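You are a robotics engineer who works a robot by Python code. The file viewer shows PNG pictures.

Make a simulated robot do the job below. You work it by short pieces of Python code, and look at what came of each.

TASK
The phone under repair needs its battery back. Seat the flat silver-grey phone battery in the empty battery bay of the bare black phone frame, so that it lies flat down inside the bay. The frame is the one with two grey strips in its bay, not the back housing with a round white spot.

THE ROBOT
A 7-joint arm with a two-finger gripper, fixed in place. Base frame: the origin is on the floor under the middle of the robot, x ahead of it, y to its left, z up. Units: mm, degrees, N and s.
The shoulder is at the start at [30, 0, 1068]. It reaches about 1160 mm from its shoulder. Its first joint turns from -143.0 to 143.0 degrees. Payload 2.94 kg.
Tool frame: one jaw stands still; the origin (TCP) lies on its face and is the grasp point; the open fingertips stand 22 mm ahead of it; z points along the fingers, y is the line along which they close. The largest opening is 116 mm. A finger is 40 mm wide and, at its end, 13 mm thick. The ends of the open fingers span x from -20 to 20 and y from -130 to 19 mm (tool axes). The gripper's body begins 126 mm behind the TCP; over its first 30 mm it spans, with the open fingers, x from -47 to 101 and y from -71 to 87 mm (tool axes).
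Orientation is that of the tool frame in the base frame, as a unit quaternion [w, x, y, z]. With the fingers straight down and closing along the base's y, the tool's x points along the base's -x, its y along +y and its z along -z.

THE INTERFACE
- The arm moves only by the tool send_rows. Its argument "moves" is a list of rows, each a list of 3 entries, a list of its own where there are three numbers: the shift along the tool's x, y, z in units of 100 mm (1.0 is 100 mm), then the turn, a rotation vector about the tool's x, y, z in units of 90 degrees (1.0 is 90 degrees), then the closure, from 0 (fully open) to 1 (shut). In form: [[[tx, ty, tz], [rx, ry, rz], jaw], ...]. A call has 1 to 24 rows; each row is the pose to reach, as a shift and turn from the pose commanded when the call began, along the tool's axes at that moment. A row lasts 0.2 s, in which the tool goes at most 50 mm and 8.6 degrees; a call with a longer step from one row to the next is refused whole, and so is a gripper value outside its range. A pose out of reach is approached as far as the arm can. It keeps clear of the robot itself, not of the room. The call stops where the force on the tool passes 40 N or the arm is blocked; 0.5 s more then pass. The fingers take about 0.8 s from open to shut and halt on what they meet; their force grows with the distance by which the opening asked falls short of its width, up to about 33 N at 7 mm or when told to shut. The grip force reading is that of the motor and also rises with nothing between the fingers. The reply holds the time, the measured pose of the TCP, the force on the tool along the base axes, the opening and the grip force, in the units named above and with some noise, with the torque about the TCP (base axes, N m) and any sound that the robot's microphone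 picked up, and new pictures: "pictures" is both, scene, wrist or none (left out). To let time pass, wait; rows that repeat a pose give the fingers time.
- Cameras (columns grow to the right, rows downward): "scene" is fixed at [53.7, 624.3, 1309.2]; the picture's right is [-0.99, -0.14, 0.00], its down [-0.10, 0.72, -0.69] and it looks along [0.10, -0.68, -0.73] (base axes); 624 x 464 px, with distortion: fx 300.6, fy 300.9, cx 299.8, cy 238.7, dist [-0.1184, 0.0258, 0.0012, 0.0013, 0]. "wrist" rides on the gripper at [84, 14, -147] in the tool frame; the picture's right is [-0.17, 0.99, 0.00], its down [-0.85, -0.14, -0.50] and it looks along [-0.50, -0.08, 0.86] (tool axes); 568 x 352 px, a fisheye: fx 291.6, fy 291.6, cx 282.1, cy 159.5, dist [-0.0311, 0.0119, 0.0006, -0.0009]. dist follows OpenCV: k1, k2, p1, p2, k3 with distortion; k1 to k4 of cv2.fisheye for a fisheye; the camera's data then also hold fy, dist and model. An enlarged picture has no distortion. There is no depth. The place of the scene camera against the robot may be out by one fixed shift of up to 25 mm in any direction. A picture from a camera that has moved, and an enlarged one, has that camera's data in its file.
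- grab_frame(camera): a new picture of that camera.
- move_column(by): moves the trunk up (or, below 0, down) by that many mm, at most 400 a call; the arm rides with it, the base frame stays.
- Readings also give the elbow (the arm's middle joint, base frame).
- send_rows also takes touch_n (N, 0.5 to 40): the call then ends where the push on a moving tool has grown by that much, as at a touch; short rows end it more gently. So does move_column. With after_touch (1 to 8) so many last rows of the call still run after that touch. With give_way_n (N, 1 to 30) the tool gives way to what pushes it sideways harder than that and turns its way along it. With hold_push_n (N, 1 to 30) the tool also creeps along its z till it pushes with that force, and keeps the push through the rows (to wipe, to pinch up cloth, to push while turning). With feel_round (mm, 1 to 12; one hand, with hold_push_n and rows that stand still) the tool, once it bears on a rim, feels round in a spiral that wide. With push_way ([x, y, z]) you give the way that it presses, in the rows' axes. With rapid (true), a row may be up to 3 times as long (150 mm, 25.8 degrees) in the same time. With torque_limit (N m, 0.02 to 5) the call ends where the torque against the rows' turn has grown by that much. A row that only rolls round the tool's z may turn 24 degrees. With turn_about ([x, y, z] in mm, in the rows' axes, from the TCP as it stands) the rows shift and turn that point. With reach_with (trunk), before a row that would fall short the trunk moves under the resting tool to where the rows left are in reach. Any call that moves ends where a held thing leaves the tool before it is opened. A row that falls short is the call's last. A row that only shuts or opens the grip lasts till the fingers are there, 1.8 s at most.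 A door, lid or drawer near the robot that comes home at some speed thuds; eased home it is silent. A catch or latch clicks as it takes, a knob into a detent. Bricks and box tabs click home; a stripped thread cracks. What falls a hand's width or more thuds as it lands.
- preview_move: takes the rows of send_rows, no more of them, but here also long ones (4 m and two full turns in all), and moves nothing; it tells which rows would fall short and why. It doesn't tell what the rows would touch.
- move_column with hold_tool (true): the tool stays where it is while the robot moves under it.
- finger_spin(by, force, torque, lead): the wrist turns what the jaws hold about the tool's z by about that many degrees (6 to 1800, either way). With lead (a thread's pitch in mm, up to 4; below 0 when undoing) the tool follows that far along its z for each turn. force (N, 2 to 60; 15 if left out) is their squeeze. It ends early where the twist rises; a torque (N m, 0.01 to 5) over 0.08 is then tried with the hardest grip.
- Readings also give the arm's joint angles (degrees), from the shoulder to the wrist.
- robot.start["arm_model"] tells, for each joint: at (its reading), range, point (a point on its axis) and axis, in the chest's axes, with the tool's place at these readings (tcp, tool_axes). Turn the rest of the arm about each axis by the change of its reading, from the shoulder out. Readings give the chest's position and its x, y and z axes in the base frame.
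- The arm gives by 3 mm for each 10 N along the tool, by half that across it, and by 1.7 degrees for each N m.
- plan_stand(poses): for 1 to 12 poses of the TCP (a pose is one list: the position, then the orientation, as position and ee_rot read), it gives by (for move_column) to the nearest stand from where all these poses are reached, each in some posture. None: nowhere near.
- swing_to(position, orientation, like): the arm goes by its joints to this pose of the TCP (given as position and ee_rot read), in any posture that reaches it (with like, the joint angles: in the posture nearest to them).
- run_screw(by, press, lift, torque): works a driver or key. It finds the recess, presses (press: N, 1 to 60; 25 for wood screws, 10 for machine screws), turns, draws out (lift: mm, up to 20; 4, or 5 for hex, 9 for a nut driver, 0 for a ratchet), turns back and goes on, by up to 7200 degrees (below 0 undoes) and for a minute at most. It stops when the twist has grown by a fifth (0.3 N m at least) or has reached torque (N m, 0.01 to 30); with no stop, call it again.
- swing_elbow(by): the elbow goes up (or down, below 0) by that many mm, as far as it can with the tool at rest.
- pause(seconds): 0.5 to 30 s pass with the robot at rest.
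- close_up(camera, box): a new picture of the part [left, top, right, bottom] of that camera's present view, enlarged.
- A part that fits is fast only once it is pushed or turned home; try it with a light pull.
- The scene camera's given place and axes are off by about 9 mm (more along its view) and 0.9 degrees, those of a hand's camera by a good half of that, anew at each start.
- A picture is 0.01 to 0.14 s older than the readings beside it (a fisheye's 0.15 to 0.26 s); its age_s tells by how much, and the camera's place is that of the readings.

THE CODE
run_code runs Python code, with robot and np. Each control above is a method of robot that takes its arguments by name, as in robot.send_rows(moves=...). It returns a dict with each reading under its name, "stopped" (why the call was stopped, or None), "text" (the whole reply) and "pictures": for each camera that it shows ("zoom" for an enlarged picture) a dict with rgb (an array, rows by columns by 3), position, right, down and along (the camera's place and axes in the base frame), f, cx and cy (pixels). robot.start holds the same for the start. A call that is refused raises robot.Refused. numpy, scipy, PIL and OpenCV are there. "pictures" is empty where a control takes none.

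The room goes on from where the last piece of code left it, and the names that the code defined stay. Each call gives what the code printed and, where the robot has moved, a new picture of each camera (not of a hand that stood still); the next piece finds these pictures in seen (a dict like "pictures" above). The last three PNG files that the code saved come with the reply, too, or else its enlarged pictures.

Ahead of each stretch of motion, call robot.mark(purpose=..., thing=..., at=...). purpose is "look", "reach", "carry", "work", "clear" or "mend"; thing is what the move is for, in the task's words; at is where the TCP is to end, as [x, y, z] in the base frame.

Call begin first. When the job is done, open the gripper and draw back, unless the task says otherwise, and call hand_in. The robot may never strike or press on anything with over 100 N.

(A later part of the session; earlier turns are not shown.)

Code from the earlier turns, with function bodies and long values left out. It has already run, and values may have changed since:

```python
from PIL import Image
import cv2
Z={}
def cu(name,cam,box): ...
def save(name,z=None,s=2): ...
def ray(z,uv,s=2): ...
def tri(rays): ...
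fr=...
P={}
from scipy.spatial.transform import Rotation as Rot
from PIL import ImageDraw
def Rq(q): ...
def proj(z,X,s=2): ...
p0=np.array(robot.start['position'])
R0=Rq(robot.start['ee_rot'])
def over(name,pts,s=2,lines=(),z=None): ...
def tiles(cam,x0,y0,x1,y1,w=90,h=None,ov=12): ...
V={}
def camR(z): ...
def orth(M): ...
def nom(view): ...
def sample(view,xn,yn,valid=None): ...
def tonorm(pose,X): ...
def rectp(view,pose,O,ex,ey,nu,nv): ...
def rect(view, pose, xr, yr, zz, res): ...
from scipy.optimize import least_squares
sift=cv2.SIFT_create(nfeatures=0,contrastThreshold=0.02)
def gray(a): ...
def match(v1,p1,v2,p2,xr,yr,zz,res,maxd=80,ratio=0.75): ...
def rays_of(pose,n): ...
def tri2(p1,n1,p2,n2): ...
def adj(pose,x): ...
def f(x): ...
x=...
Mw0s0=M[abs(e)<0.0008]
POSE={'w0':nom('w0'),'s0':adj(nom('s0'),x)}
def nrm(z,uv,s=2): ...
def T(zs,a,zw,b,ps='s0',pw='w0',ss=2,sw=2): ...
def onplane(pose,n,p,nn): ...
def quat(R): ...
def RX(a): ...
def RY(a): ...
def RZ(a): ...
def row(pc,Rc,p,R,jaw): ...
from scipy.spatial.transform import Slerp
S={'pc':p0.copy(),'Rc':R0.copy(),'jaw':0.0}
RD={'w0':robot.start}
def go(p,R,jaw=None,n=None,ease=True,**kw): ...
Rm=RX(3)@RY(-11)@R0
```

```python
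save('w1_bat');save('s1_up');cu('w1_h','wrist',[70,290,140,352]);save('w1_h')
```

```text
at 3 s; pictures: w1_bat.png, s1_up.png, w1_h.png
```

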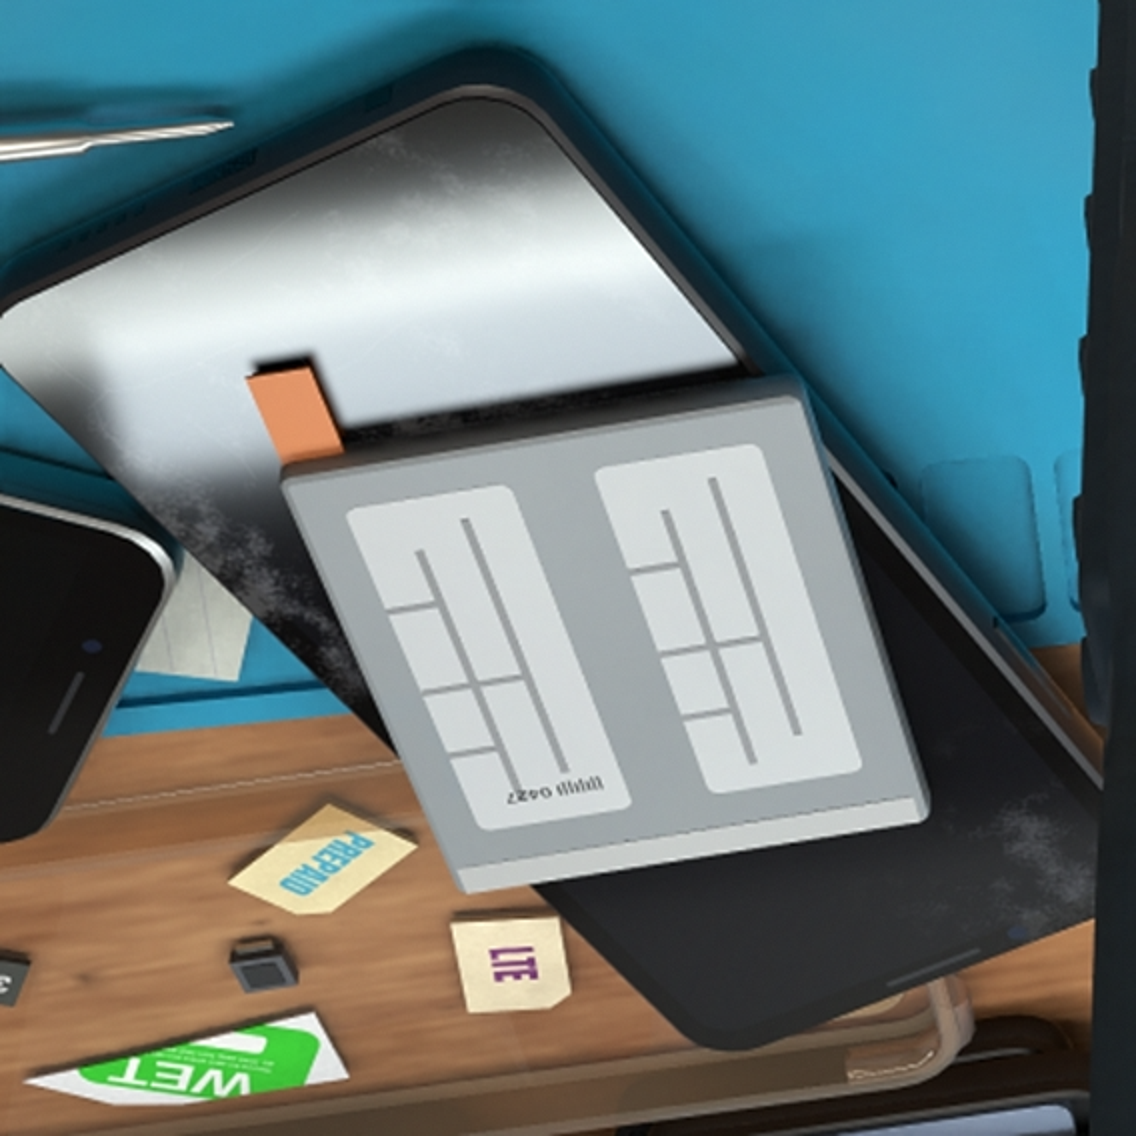

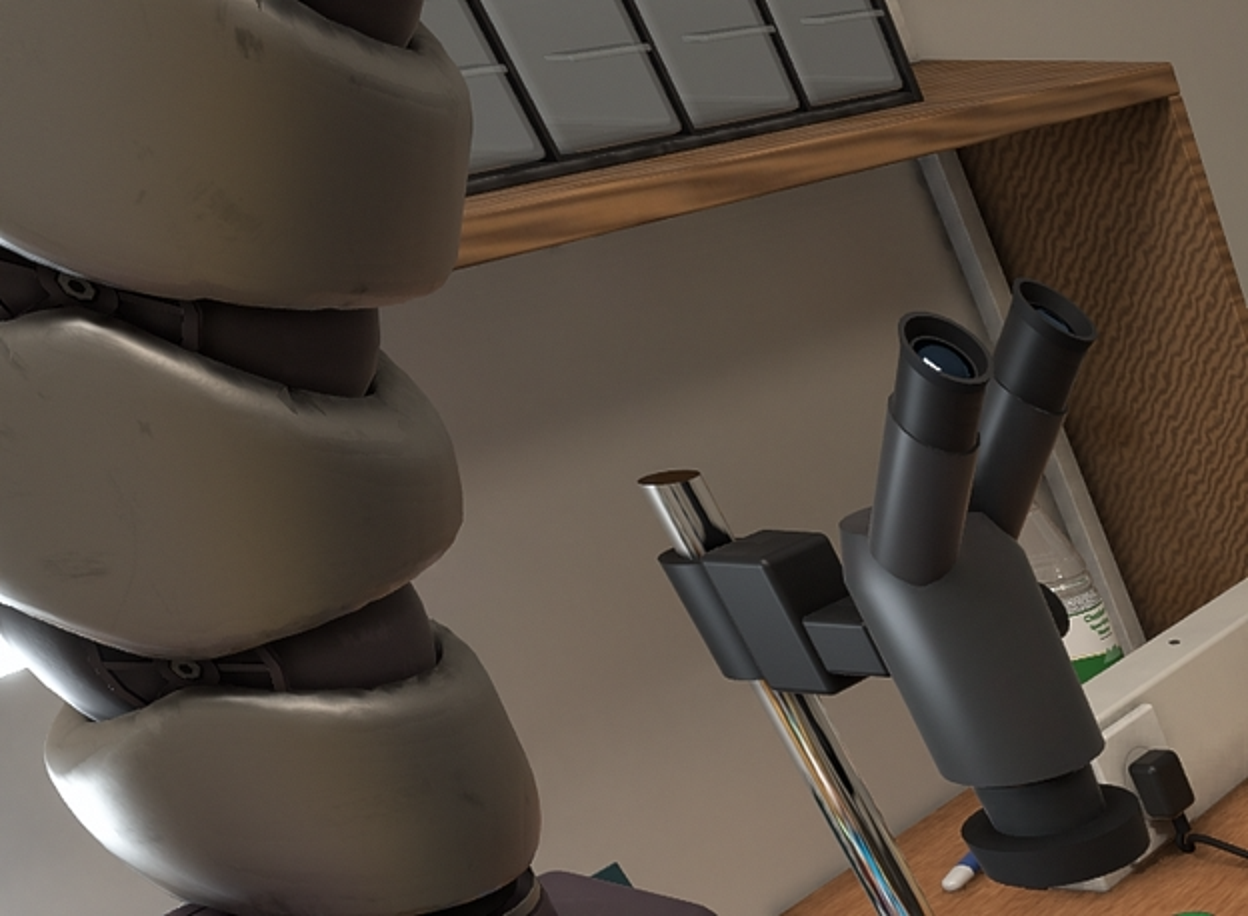

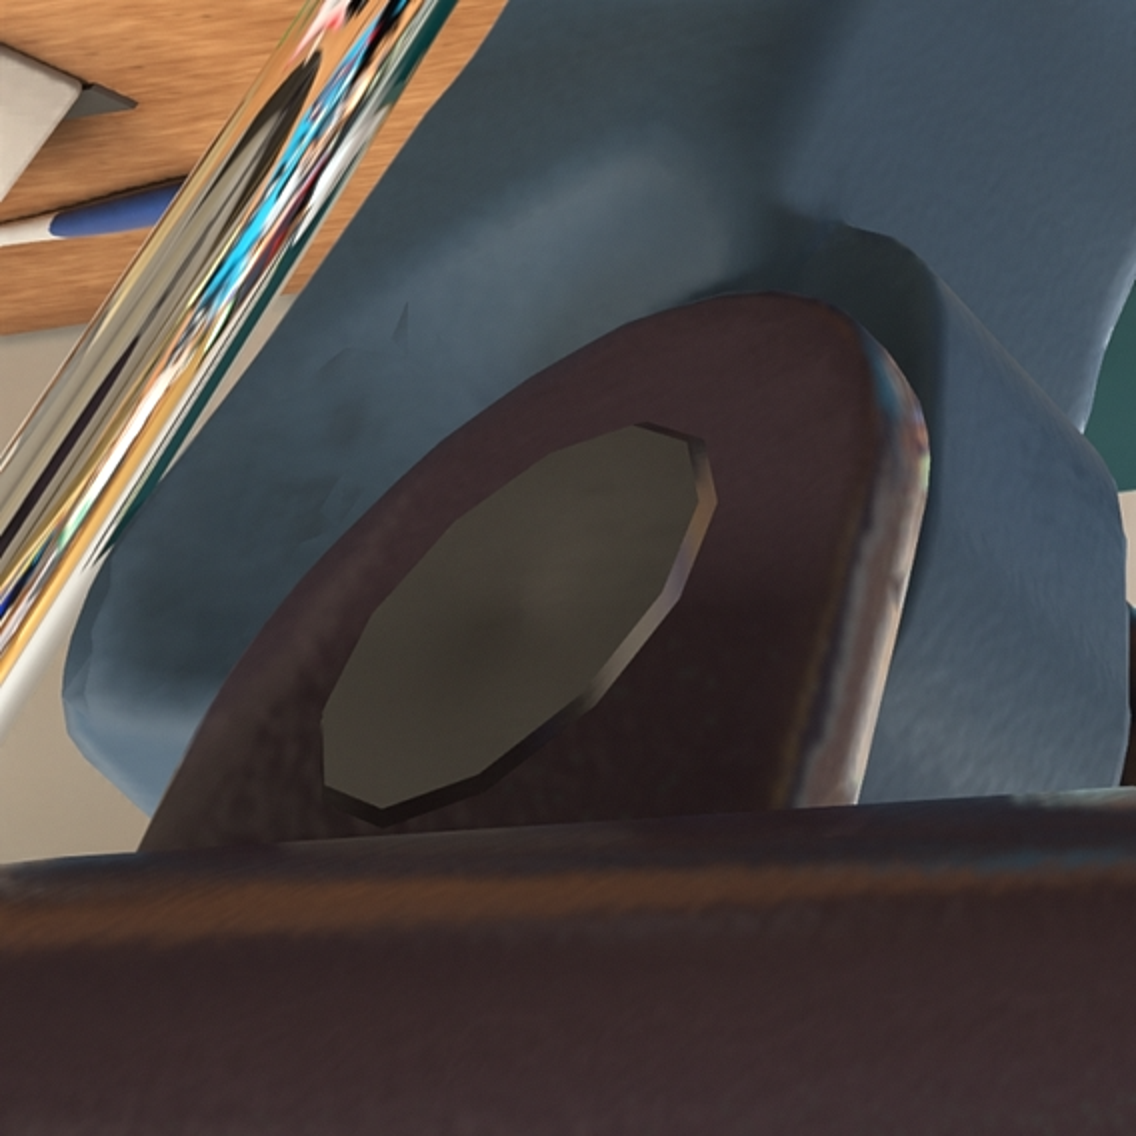

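```python
print(nom('w1'),RD['w1']['position'],RD['w1']['ee_rot'])
# nominal mount from the given data
def toolpose_reading(r): return np.array(r['position'],float),Rq(r['ee_rot'])
for k in ('w0','w1'):
    p,R=toolpose_reading(RD[k]);c,C=nom(k);print(R.T@(c-p));print(np.round((R.T@C).T,4).tolist())
print(robot.start['position'],robot.start['ee_rot'])
def feats(view,pose,xr,yr,zz,res):
    a,_=rect(view,pose,xr,yr,zz,res);k,d=sift.detectAndCompute(gray(a),None)
    keep=[i for i,q in enumerate(k) if q.size<14]
    pts=np.array([k[i].pt for i in keep])-0.25;ang=np.array([k[i].angle for i in keep])
    X=np.c_[xr[0]+pts[:,1]*res,yr[0]+pts[:,0]*res,np.full(len(pts),zz)]
    return dict(X=X,n=tonorm(pose,X),d=d[keep],ang=ang)
def tracks(F,maxd=25):
    names=list(F);par={}
    def find(a):
        while par.setdefault(a,a)!=a:a=par[a]
        return a
    for i,a in enumerate(names):
        for b in names[i+1:]:
            for m,n in cv2.BFMatcher().knnMatch(F[a]['d'],F[b]['d'],k=2):
                q,t=m.queryIdx,m.trainIdx
                if m.distance<0.72*n.distance and np.linalg.norm(F[a]['X'][q]-F[b]['X'][t])<maxd and abs((F[a]['ang'][q]-F[b]['ang'][t]+180)%360-180)<20:
                    par[find((a,)+tuple(F[a]['n'][q]))]=find((b,)+tuple(F[b]['n'][t]))
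    G={}
    for a in list(par):G.setdefault(find(a),[]).append(a)
    return [{o[0]:np.array(o[1:]) for o in g} for g in G.values() if len({o[0] for o in g})==len(g) and len(g)>1]
POSE['w1']=nom('w1')
F={k:feats(k,POSE[k],(300,1050),(-350,700),770,0.4) for k in('s0','w0','w1')}
TR=tracks(F)
TR+=[{'w0':m[:2],'s0':m[2:]} for m in Mw0s0]
print(len(TR),sum(len(t)==3 for t in TR))
```

```text
(array([ 474.9,  312. , 1065.8]), array([[ 0.16,  0.74,  0.65],
       [ 0.98, -0.17, -0.04],
       [ 0.08,  0.65, -0.76]])) [583.9, 303.9, 936.9] [0.094, 0.001, 0.995, 0.023]
[  83.2   15.2 -148.8]
[[-0.1669, 0.986, 0.0013], [-0.8531, -0.1438, -0.5016], [-0.4944, -0.0849, 0.8651]]
[  83.     14.27 -146.52]
[[-0.1646, 0.9863, -0.0028], [-0.8516, -0.1436, -0.5042], [-0.4977, -0.0806, 0.8636]]
[347.9, 389.4, 1066.7] [0.0, 0.0, 1.0, 0.0]
2481 414
at 3 s; pictures: none, as the robot has not moved
```

```python
Mc=orth(R0.T@nom('w0')[1]);Mt=np.array([84,14,-147.])
def pack(TR,names):
    N=np.zeros((len(TR),len(names),2));W=np.zeros((len(TR),len(names)))
    for i,t in enumerate(TR):
        for j,k in enumerate(names):
            if k in t:N[i,j]=t[k];W[i,j]=1
    return N,W
def triN(poses,N,W):
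    D=np.stack([rays_of(p,N[:,j]) for j,p in enumerate(poses)],1);C=np.array([p[0] for p in poses]);w=W.copy()
    for it in range(2):
        Mx=(np.eye(3)-D[...,:,None]*D[...,None,:])*w[...,None,None]
        X=np.linalg.solve(Mx.sum(1),np.einsum('ijab,jb->ia',Mx,C)[...,None])[...,0]
        r=X[:,None]-C;L=np.linalg.norm(r,axis=2);w=W*(500/L)**2
    return X,(r/L[...,None]-D)*W[...,None]
def BA(TR,wn,x0=None):
    names=['s0']+wn;N,W=pack(TR,names)
    def un(x):
        mt=Mt+x[6:9];mR=Rot.from_rotvec(np.radians(x[9:12])).as_matrix()@Mc
        ps=[adj(nom('s0'),x[:6])];tl=[]
        for i,k in enumerate(wn):
            c,C=nom(k);R=C@Mc.T;p=c-R@Mt
            pr,Rr=toolpose_reading(RD[k]);p=(p+pr)/2;R=orth(R+Rr)
            p,R=adj((p,R),x[12+6*i:18+6*i]);tl.append((p,R));ps.append((p+R@mt,R@mR))
        return ps,tl,(mt,mR)
    x=np.zeros(12+6*len(wn))
    if x0 is not None:x[:len(x0)]=x0
    wt=np.ones(len(N))
    for sc in (3e-3,1e-3,3e-4,2e-4,2e-4):
        X,e=triN(un(x)[0],N,W);en=np.sqrt((e**2).sum((1,2)));wt=1/(1+(en/sc)**2)
        def f(x):
            X,e=triN(un(x)[0],N,W)
            return np.r_[(e*wt[:,None,None])[W>0].ravel()/3e-4,x[:3]/15,x[3:6]/0.7,x[6:9]/3,x[9:12]/0.35,(x[12:].reshape(-1,6)/[.7,.7,.7,.12,.12,.12]).ravel()]
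        x=least_squares(f,x,max_nfev=6).x
    ps,tl,mount=un(x);X,e=triN(ps,N,W);en=np.sqrt((e**2).sum((1,2)))
    print(x.reshape(-1,6),np.median(en)*1000,(en<5e-4).mean())
    return x,dict(zip(names,ps)),dict(zip(wn,tl)),mount,X,en
xb,POSE,TOOL,MOUNT,XP,EN=BA(TR,['w0','w1'],x)
POSE['s1']=POSE['s0']
def fitplane(X):
    w=np.ones(len(X))
    for i in range(30):
        A=np.c_[X[:,:2]-X[:,:2].mean(0),np.ones(len(X))];c=np.linalg.lstsq(A*w[:,None],X[:,2]*w,rcond=None)[0];r=X[:,2]-A@c;w=1/np.sqrt(1+(r/max(0.15,3*0.8**i))**4)
    n=np.array([-c[0],-c[1],1]);return np.r_[X[:,:2].mean(0),c[2]],n/np.linalg.norm(n),np.median(abs(r)),len(X)
ok=EN<3e-4
def inbox(x0,x1,y0,y1,z0=0,z1=2000):return XP[ok&(XP[:,0]>x0)&(XP[:,0]<x1)&(XP[:,1]>y0)&(XP[:,1]<y1)&(XP[:,2]>z0)&(XP[:,2]<z1)]
np.set_printoptions(precision=3)
print('bat',fitplane(inbox(785,855,182,238)))
print('bench',fitplane(inbox(545,580,-300,450,740,785)))
print('bay',fitplane(XP[ok&(np.hypot(XP[:,0]-615,XP[:,1]-228)<30)]))
```

```text
[[15.07  5.74  3.01  0.16 -0.61  0.04]
 [ 0.38 -0.17  0.02 -0.02  0.17 -0.13]
 [-0.03  0.12 -0.07 -0.02  0.04  0.04]
 [-0.   -0.13  0.06  0.03 -0.02 -0.02]] 0.1049536726737828 0.9459895203546956
bat (array([828.58 , 206.254, 781.324]), array([-0.067, -0.006,  0.998]), np.float64(0.24499507458892822), 46)
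bench (array([566.319, 108.53 , 758.616]), array([ 0.001, -0.003,  1.   ]), np.float64(0.2977045610946334), 243)
bay (array([611.249, 227.174, 765.404]), array([-0.009, -0.007,  1.   ]), np.float64(0.254911691982727), 64)
at 3 s; pictures: none, as the robot has not moved
```

```python
def gam(a,g=0.5): return (255*(a/255.)**g).astype(np.uint8)
def saveg(name,s=2,g=0.55,crop=None,cl=False):
    a=gam(Z[name]['rgb'],g)
    if cl:
        l=cv2.cvtColor(a,cv2.COLOR_RGB2LAB);l[...,0]=cv2.createCLAHE(4,(4,4)).apply(l[...,0]);a=cv2.cvtColor(l,cv2.COLOR_LAB2RGB)
    im=Image.fromarray(a);im=im.resize((int(im.width*s),int(im.height*s)),Image.BICUBIC);im.save(name+'.png')
cu('s1_f2','scene',[76,188,108,214]);cu('s1_f1','scene',[56,222,92,250])
saveg('s1_f2',cl=True);saveg('w1_f2',cl=True);saveg('s1_f1',cl=True)
```

```text
at 3 s; pictures: s1_f2.png, w1_f2.png, s1_f1.png
```

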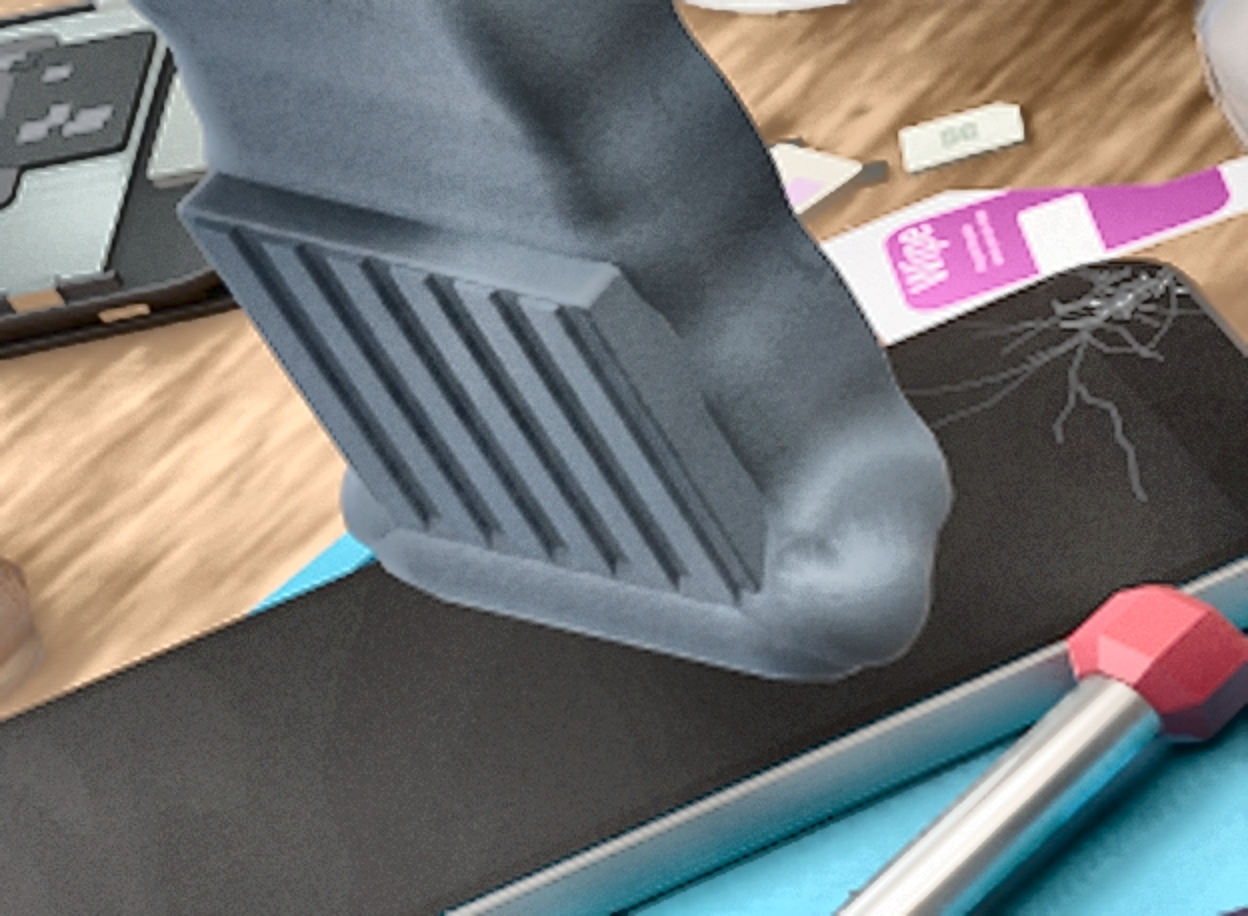

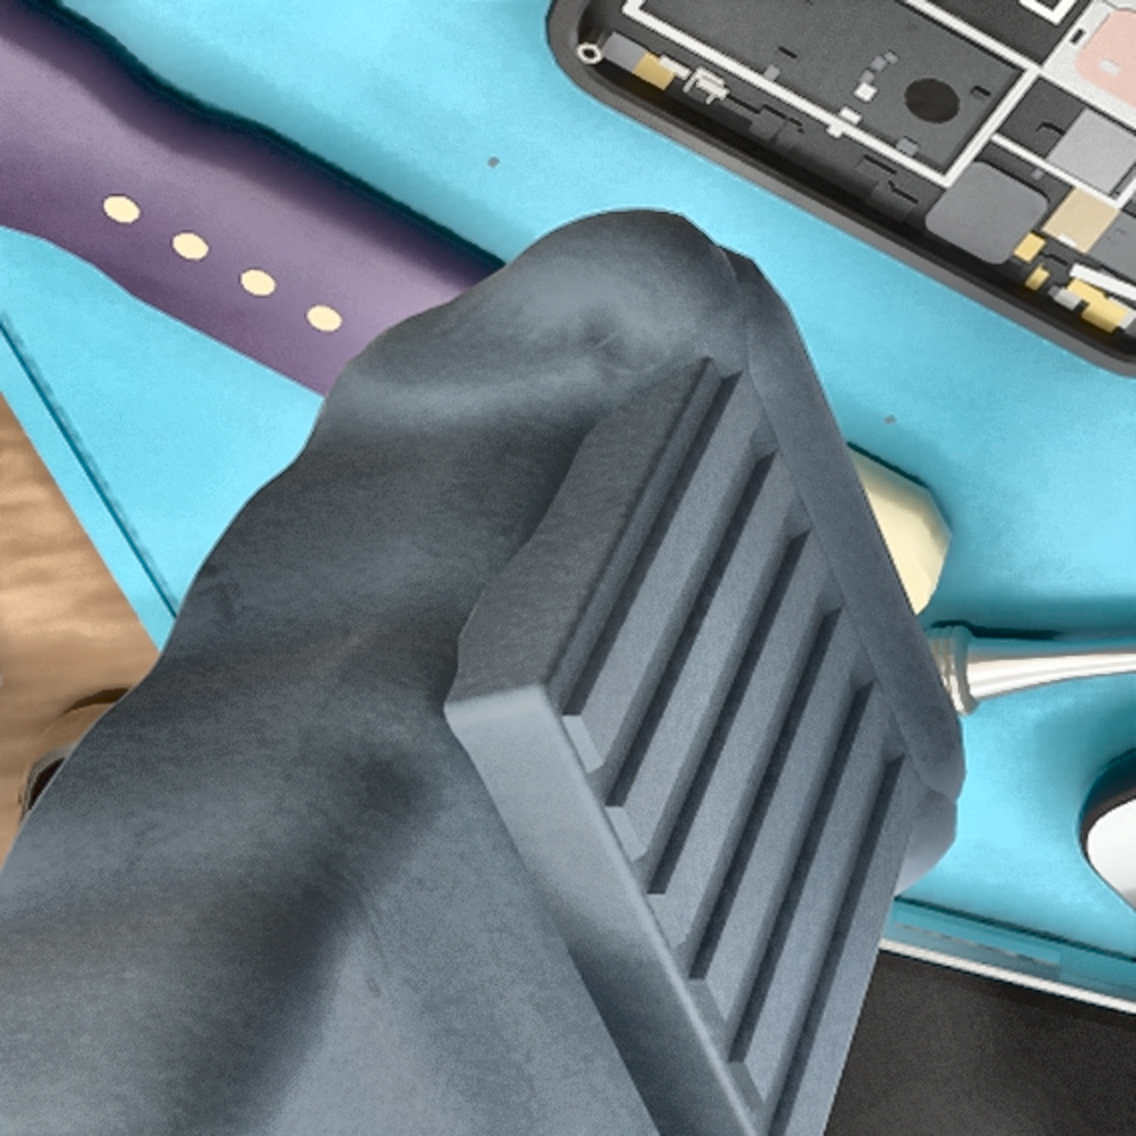

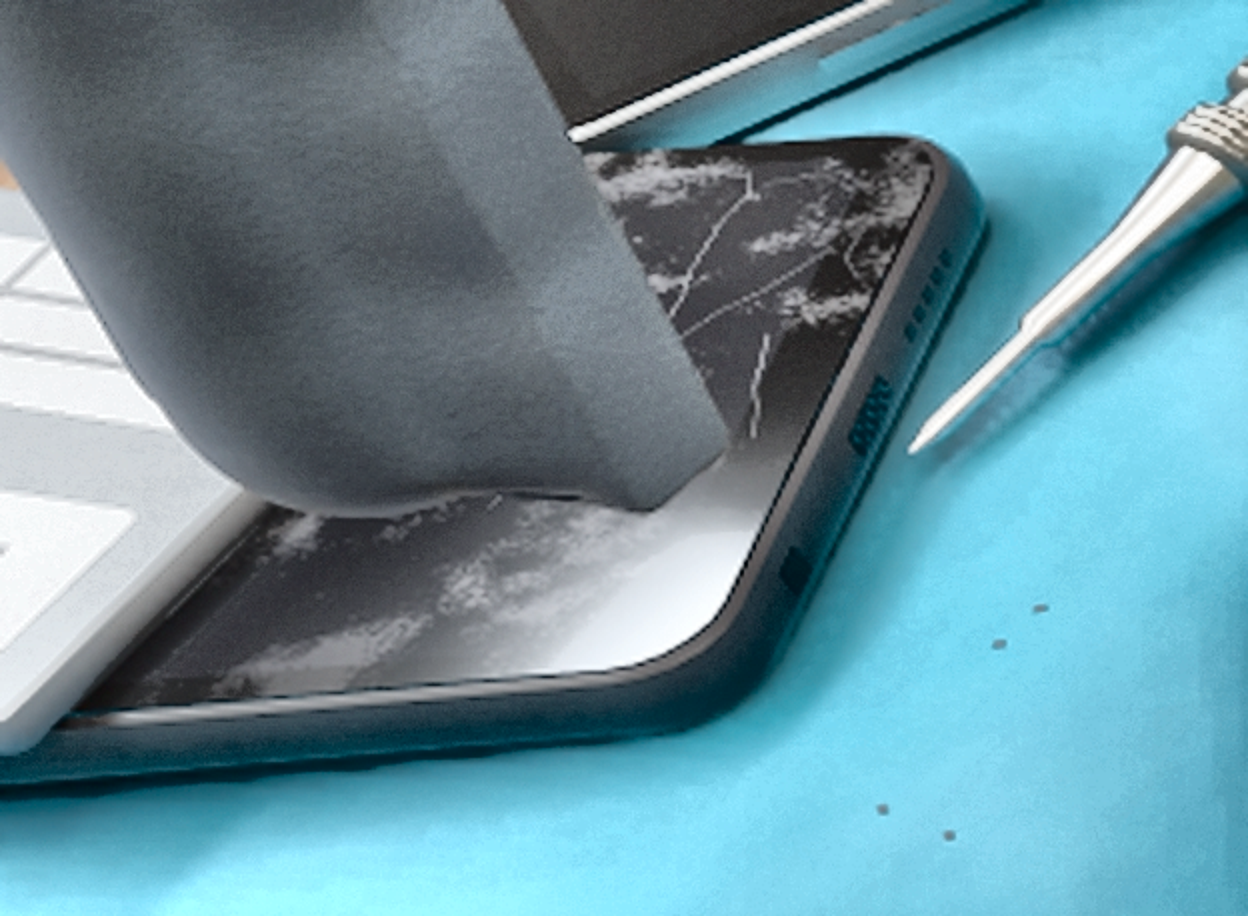

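```python
np.set_printoptions(precision=2)
def TT(zs,a,zw,b,pw,**k):
    X,e=T(zs,a,zw,b,'s0',pw,**k);p,R=TOOL[pw];return R.T@(X-p),round(e,2)
print('pose1')
for n,a,b in [('pad top near',(587,304),(543,688)),('pad top near back',(612,266),(447,707)),('pad bottom near',(761,592),(708,358)),('rib1 bot',(739,602),(741,372)),('rib2 bot',(679,589),(775,452)),('rib3 bot',(615,573),(808,531)),('rib6 bot',(429,528),(902,756)),('rib2 top',(492,293),(624,805)),('rib1 top',(557,309),(583,716)),('lip far',(380,556),(957,800)),('lip near',(850,668),(718,245))]:
    print(n,TT('s1_f2',a,'w1_f2',b,'w1'))
for n,a,b in [('fixed pad tip',(727,443),(402,390)),('fixed body tip',(722,456),(428,362)),('fixed outer',(652,510),(605,346))]:
    print(n,TT('s1_f1',a,'w1_f1',b,'w1'))
print('pose0')
for n,a,b in [('fixed pad tip',(918,748),(402,390)),('fixed body tip',(909,766),(428,362)),('fixed outer',(868,806),(605,346))]:
    print(n,TT('s_f1',a,'w_f1b',b,'w0'))
print(TT('s_f2',(345,452),'w_f2',(607,452),'w0',sw=1.5),TT('s_f2',(675,474),'w_f2',(512,311),'w0',sw=1.5),TT('s_f2',(874,660),'w_f2',(526,222),'w0',sw=1.5))
# silhouettes of the lip as lines in the tool y-z plane
def yzline(zn,uv,pose,pw,s=2):
    p,R=TOOL[pw];d=R.T@rays_of(POSE[pose],nrm(Z[zn],uv,s)[None])[0];c=R.T@(POSE[pose][0]-p);return c,d
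def isect(l1,l2):
    t=np.linalg.solve(np.c_[l1[1][1:],-l2[1][1:]],(l2[0]-l1[0])[1:]);return l1[0]+t[0]*l1[1],l2[0]+t[1]*l2[1]
for a,b in [((445,601),(955,705)),((765,675),(790,312))]:
    l1=yzline('s1_f2',a,'s0','w1');l2=yzline('w1_f2',b,'w1','w1');print('lip edge',isect(l1,l2),l1[1],l2[1])
for a,b in [((405,532),(915,765)),((735,612),(750,375))]:
    l1=yzline('s1_f2',a,'s0','w1');l2=yzline('w1_f2',b,'w1','w1');print('lip root',isect(l1,l2))
```

```text
pose1
pad top near (array([ 13.92, -69.89, -24.9 ]), np.float64(-1.2))
pad top near back (array([ 14.57, -73.16, -26.48]), np.float64(-0.61))
pad bottom near (array([ 13.29, -75.35,   6.9 ]), np.float64(-0.75))
rib1 bot (array([ 11.93, -74.39,   7.58]), np.float64(-0.82))
rib2 bot (array([  6.96, -74.62,   7.93]), np.float64(-0.85))
rib3 bot (array([  2.32, -74.44,   7.52]), np.float64(-0.75))
rib6 bot (array([-12.06, -74.48,   7.29]), np.float64(-0.74))
rib2 top (array([  7.57, -68.86, -24.93]), np.float64(-1.15))
rib1 top (array([ 12.04, -69.06, -24.5 ]), np.float64(-1.28))
lip far (array([-19.3 , -75.97,  13.39]), np.float64(-0.99))
lip near (array([ 15.49, -77.53,  15.94]), np.float64(-1.34))
fixed pad tip (array([14.29, -0.25, 24.56]), np.float64(-0.47))
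fixed body tip (array([15.54,  1.13, 24.13]), np.float64(0.06))
fixed outer (array([15.93,  8.82, 21.99]), np.float64(-0.94))
pose0
fixed pad tip (array([14.07, -0.3 , 25.12]), np.float64(-0.4))
fixed body tip (array([14.75,  1.07, 25.83]), np.float64(1.76))
fixed outer (array([15.39,  8.79, 23.29]), np.float64(-0.4))
(array([ -15.89, -101.51,  -33.58]), np.float64(0.14)) (array([  12.45, -102.96,  -32.52]), np.float64(-0.46)) (array([  13.27, -117.61,   -6.04]), np.float64(0.08))
lip edge (array([-12.69, -74.44,  14.56]), array([-13.78, -74.44,  14.56])) [-0.58 -0.54  0.6 ] [-0.47 -0.42  0.77]
lip edge (array([ 12.4 , -74.35,  14.4 ]), array([ 11.72, -74.35,  14.4 ])) [-0.56 -0.55  0.61] [-0.37 -0.45  0.82]
lip root (array([-13.07, -74.09,   7.51]), array([-12.92, -74.09,   7.51]))
lip root (array([ 12.28, -74.17,   7.93]), array([ 11.49, -74.17,   7.93]))
at 3 s; pictures: none, as the robot has not moved
```

```python
w1={'A':(675,152),'B':(1058,456),'C':(937,641),'D':(818,780),'E':(708,909),'F':(606,1029),'G':(512,1103)}
def tri_obs(obs):
    ps=[POSE[k] for k,_ in obs];N=np.array([[n for _,n in obs]]);X,e=triN(ps,N,np.ones((1,len(obs))));return X[0],np.linalg.norm(e)*1000
for k in w1:
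    P[k],e=tri_obs([('s0',nrm(Z['s_fr'],fr[k][0])),('w0',nrm(Z['w_fr'],fr[k][1])),('w1',nrm(Z['w1_fr'],w1[k]))]);print(k,P[k],round(e,2))
P['H'],e=T('s1_f',(1128,601),'w1_fr',(156,913),pw='w1');print('H',P['H'],e)
P['I'],e=T('s1_f',(1167,661),'w1_fr',(198,799),pw='w1');print('I',P['I'],e)
ex=(P['G']+P['H']-P['A']-P['B']);ex/=np.linalg.norm(ex);ey=(P['B']+P['G']-P['A']-P['H']);ey/=np.linalg.norm(ey)
print(ex*100,ey*100,np.degrees(np.arctan2(ex[1],ex[0])))
FR=((P['A']+P['B']+P['G']+P['H'])/4,RZ(np.degrees(np.arctan2(ex[1],ex[0]))));print(FR[0])
def local(view,fr_,xr,yr,zz,res=0.1,g=0.6,step=10,lines=()):
    # picture: right = local +x, up = local +y
    O,R=fr_
    a,_=rectp(view,POSE[view],O+R@np.array([xr[0],yr[1],zz]),R[:,0]*res,-R[:,1]*res,int((xr[1]-xr[0])/res),int((yr[1]-yr[0])/res))
    im=Image.fromarray(gam(a,g));d=ImageDraw.Draw(im)
    for xx in range(int(np.ceil(xr[0])),int(xr[1])):
        u=(xx-xr[0])/res;L=14 if xx%step==0 else 8 if xx%5==0 else 4
        d.line([u,0,u,L],fill='red');d.line([u,im.height,u,im.height-L],fill='red')
        if xx%step==0:d.text((u+2,14),str(xx),fill='red')
    for yy in range(int(np.ceil(yr[0])),int(yr[1])):
        v=(yr[1]-yy)/res;L=14 if yy%step==0 else 8 if yy%5==0 else 4
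        d.line([0,v,L,v],fill='red');d.line([im.width,v,im.width-L,v],fill='red')
        if yy%step==0:d.text((16,v-5),str(yy),fill='red')
    for L in lines:d.line([((q[0]-xr[0])/res,(yr[1]-q[1])/res) for q in L],fill='lime')
    return im
for k in ('s1','w0','w1'): local(k,FR,(-80,80),(-42,42),-0.3,res=0.1).save('fr_'+k+'.png')
```

```text
A [549.36 257.96 770.17] 0.44
B [597.29 297.53 770.25] 0.36
C [621.43 274.67 770.28] 0.19
D [640.45 251.66 770.43] 0.46
E [659.6  228.58 770.48] 0.2
F [679.15 205.29 770.07] 0.22
G [690.45 185.2  770.39] 0.18
H [642.99 145.31 769.68] -0.06958348592106327
I [624.97 160.6  770.12] -0.08519995677553438
[ 63.88 -76.94  -0.12] [76.83 64.01  0.63] -50.297412540053294
[620.02 221.5  770.13]
at 3 s; pictures: fr_s1.png, fr_w0.png, fr_w1.png
```

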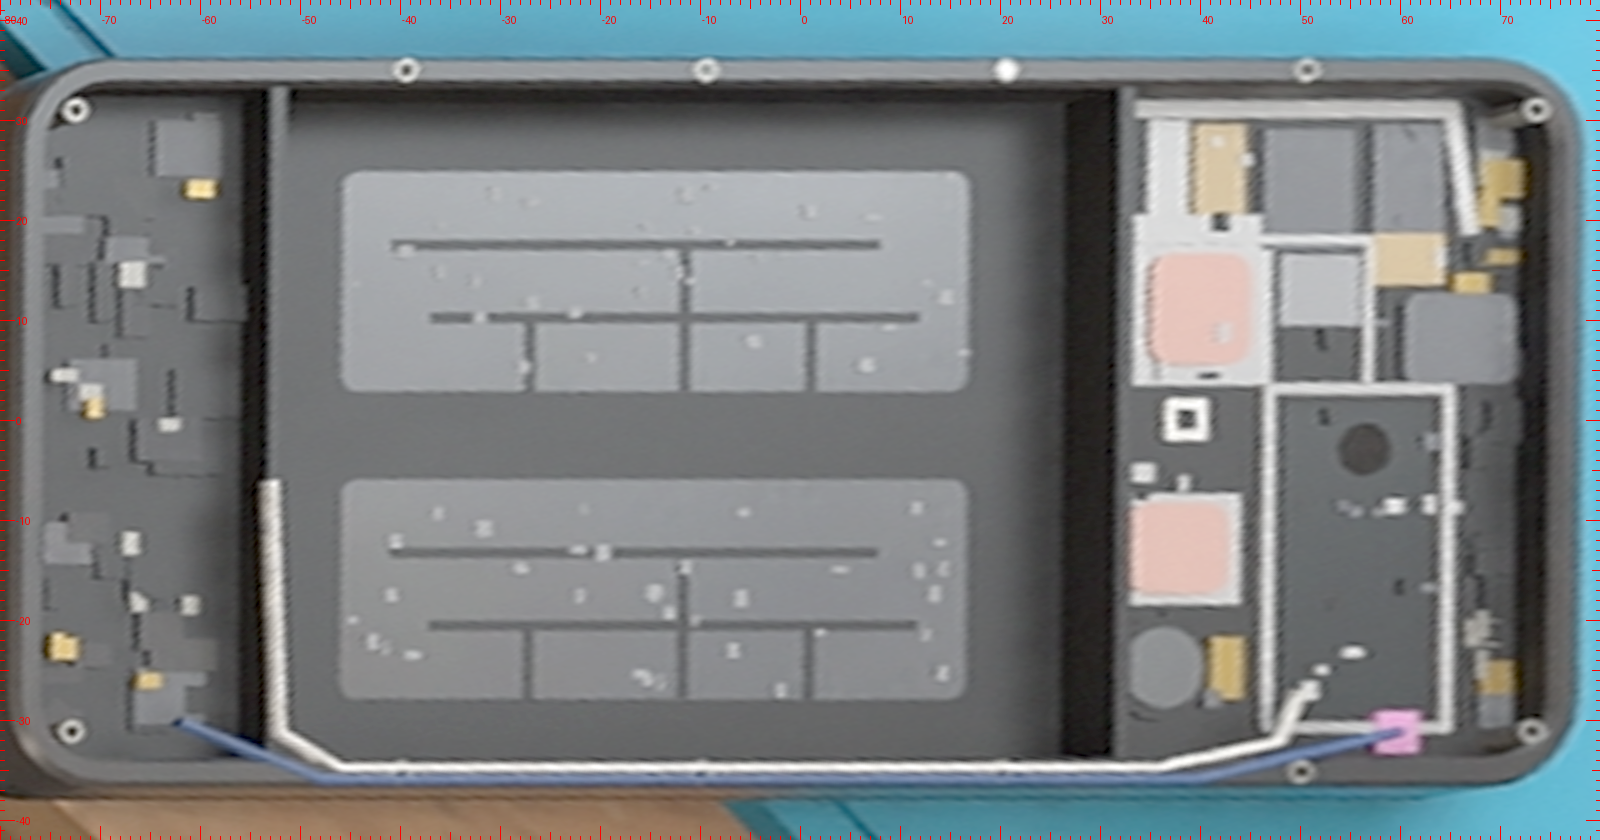

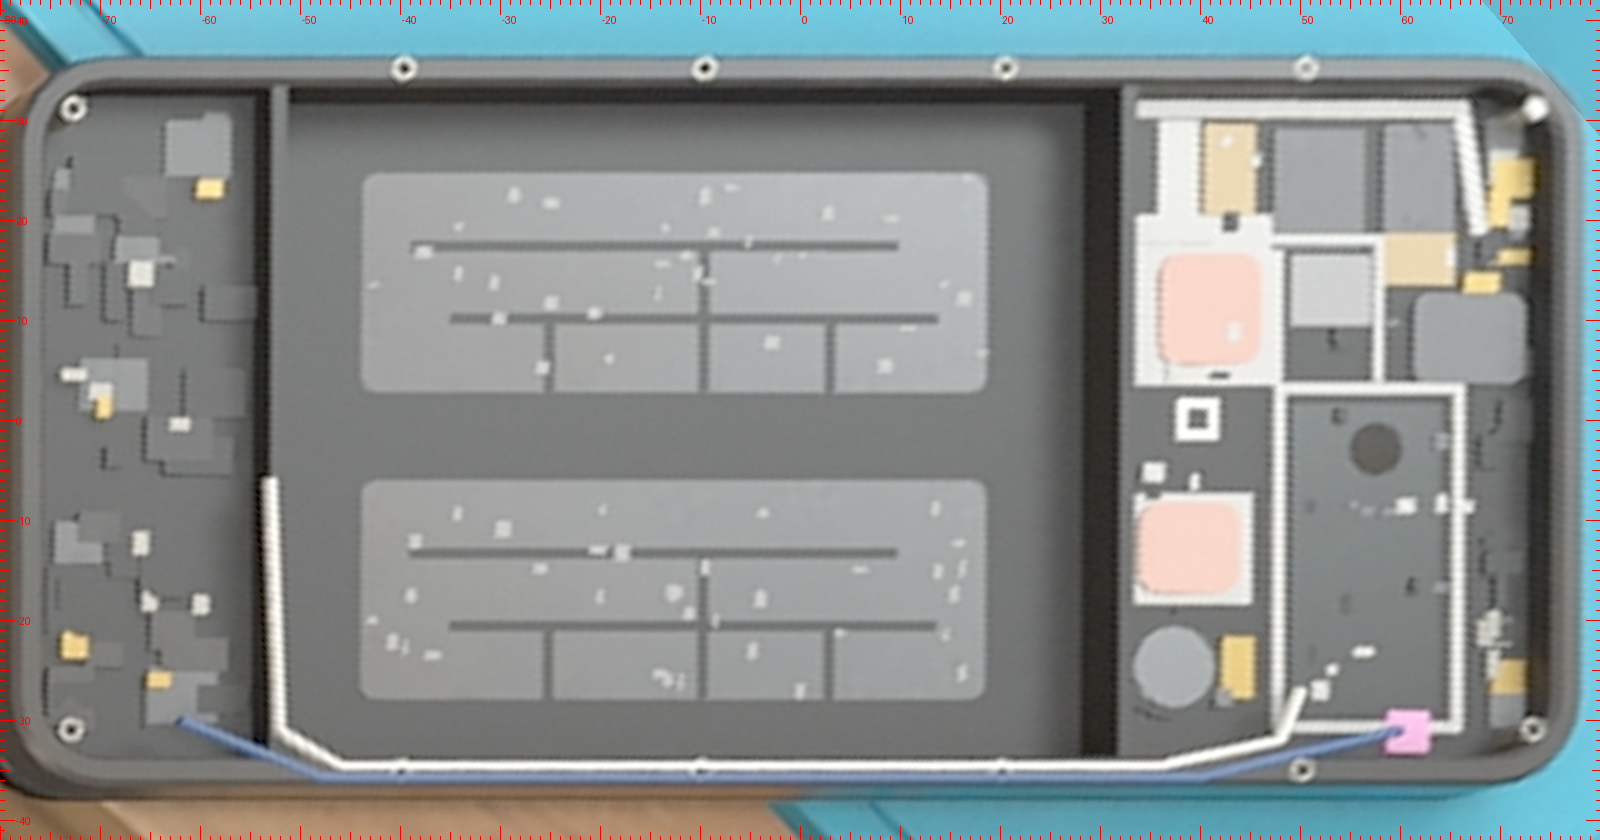

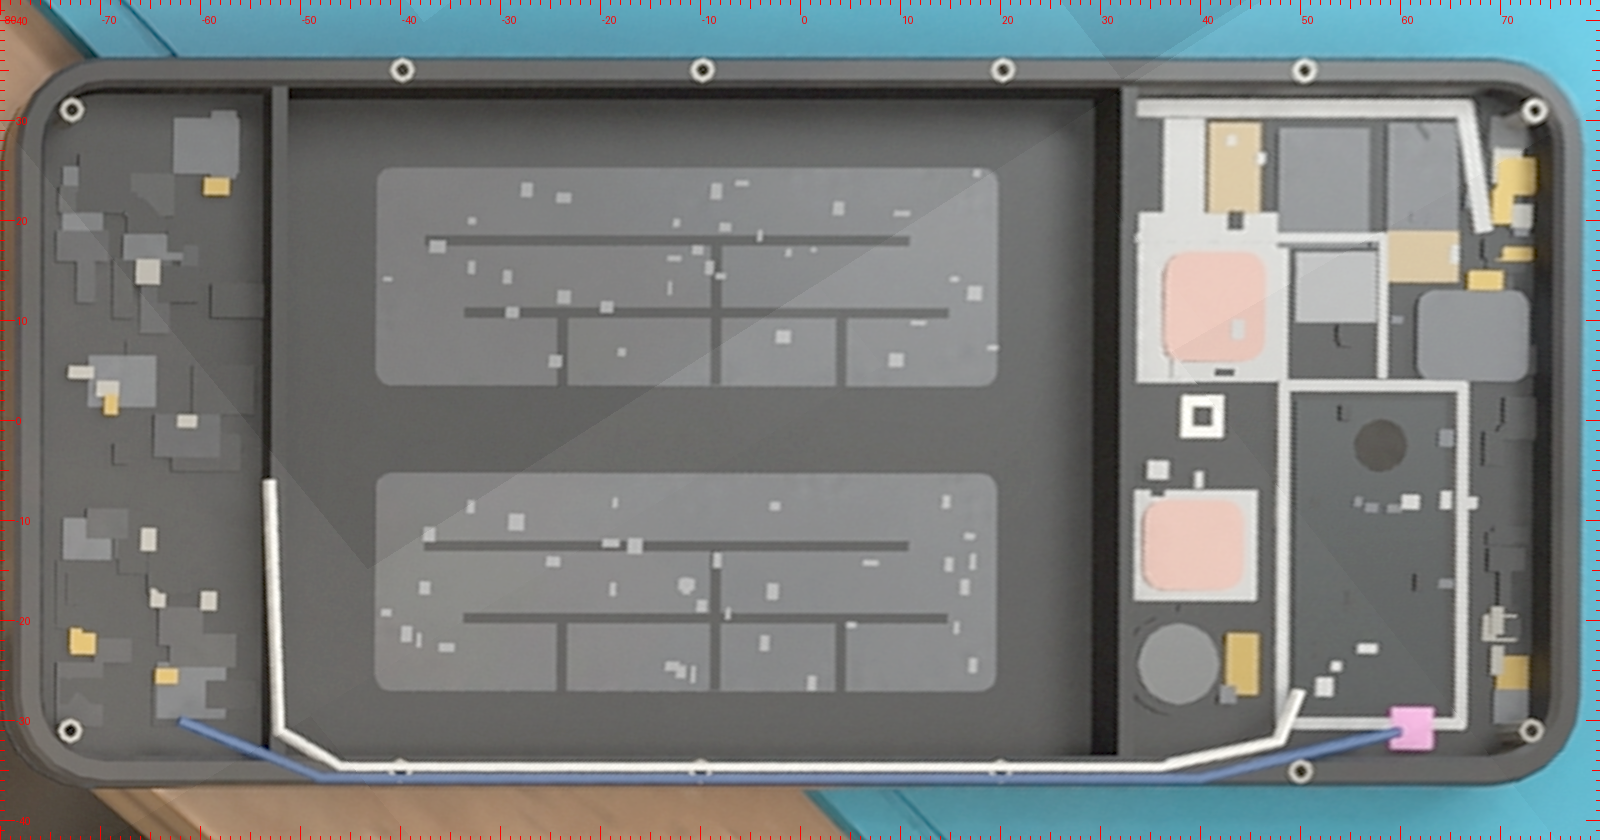

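```python
def rectl(view,fr_,xr,yr,zz,res):
    O,R=fr_
    return rectp(view,POSE[view],O+R@np.array([xr[0],yr[1],zz]),R[:,0]*res,-R[:,1]*res,int((xr[1]-xr[0])/res),int((yr[1]-yr[0])/res))[0]
def nz(a,s=1.5):
    g=cv2.GaussianBlur(gray(a).astype(np.float32),(0,0),s);g=g-cv2.GaussianBlur(g,(0,0),10);return g/g.std()
V['s0b']=[Z['s_bat']];V['w0b']=[Z['w_bat']];V['w1b']=[Z['w1_bat']]
for k in('s0','w0','w1'):POSE[k+'b']=POSE[k]
def bfr(x):return np.array([820,210,780.8+x[0]]),RX(x[1])@RY(-3.8+x[2])@RZ(-1)
def f(x):
    I=[nz(rectl(k,bfr(x),(-34,34),(-28,28),0,0.25),2) for k in('s0b','w0b','w1b')]
    return np.r_[(I[0]-I[2]).ravel(),(I[1]-I[2]).ravel(),(I[0]-I[1]).ravel()]
def gn(f,x,h,n=6):
    x=np.array(x,float);h=np.array(h,float)
    for i in range(n):
        r=f(x);J=np.stack([(f(x+e*h)-f(x-e*h))/2 for e in np.eye(len(x))],1);x=x-h*np.linalg.lstsq(J,r,rcond=None)[0]
    return x,np.sqrt((f(x)**2).mean())
xx,c=gn(f,[0,0,0],[.3,.5,.5]);print(xx,c);BF=bfr(xx);print(BF[1][:,2]*100)
for k in ('s0b','w0b','w1b'): local(k,BF,(-62,62),(-48,48),0,res=0.1,g=0.7).save('b_'+k+'.png')
```

```text
[-0.14  0.1   0.14] 0.10010904
[-6.39 -0.17 99.8 ]
at 3 s; pictures: b_s0b.png, b_w0b.png, b_w1b.png
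```

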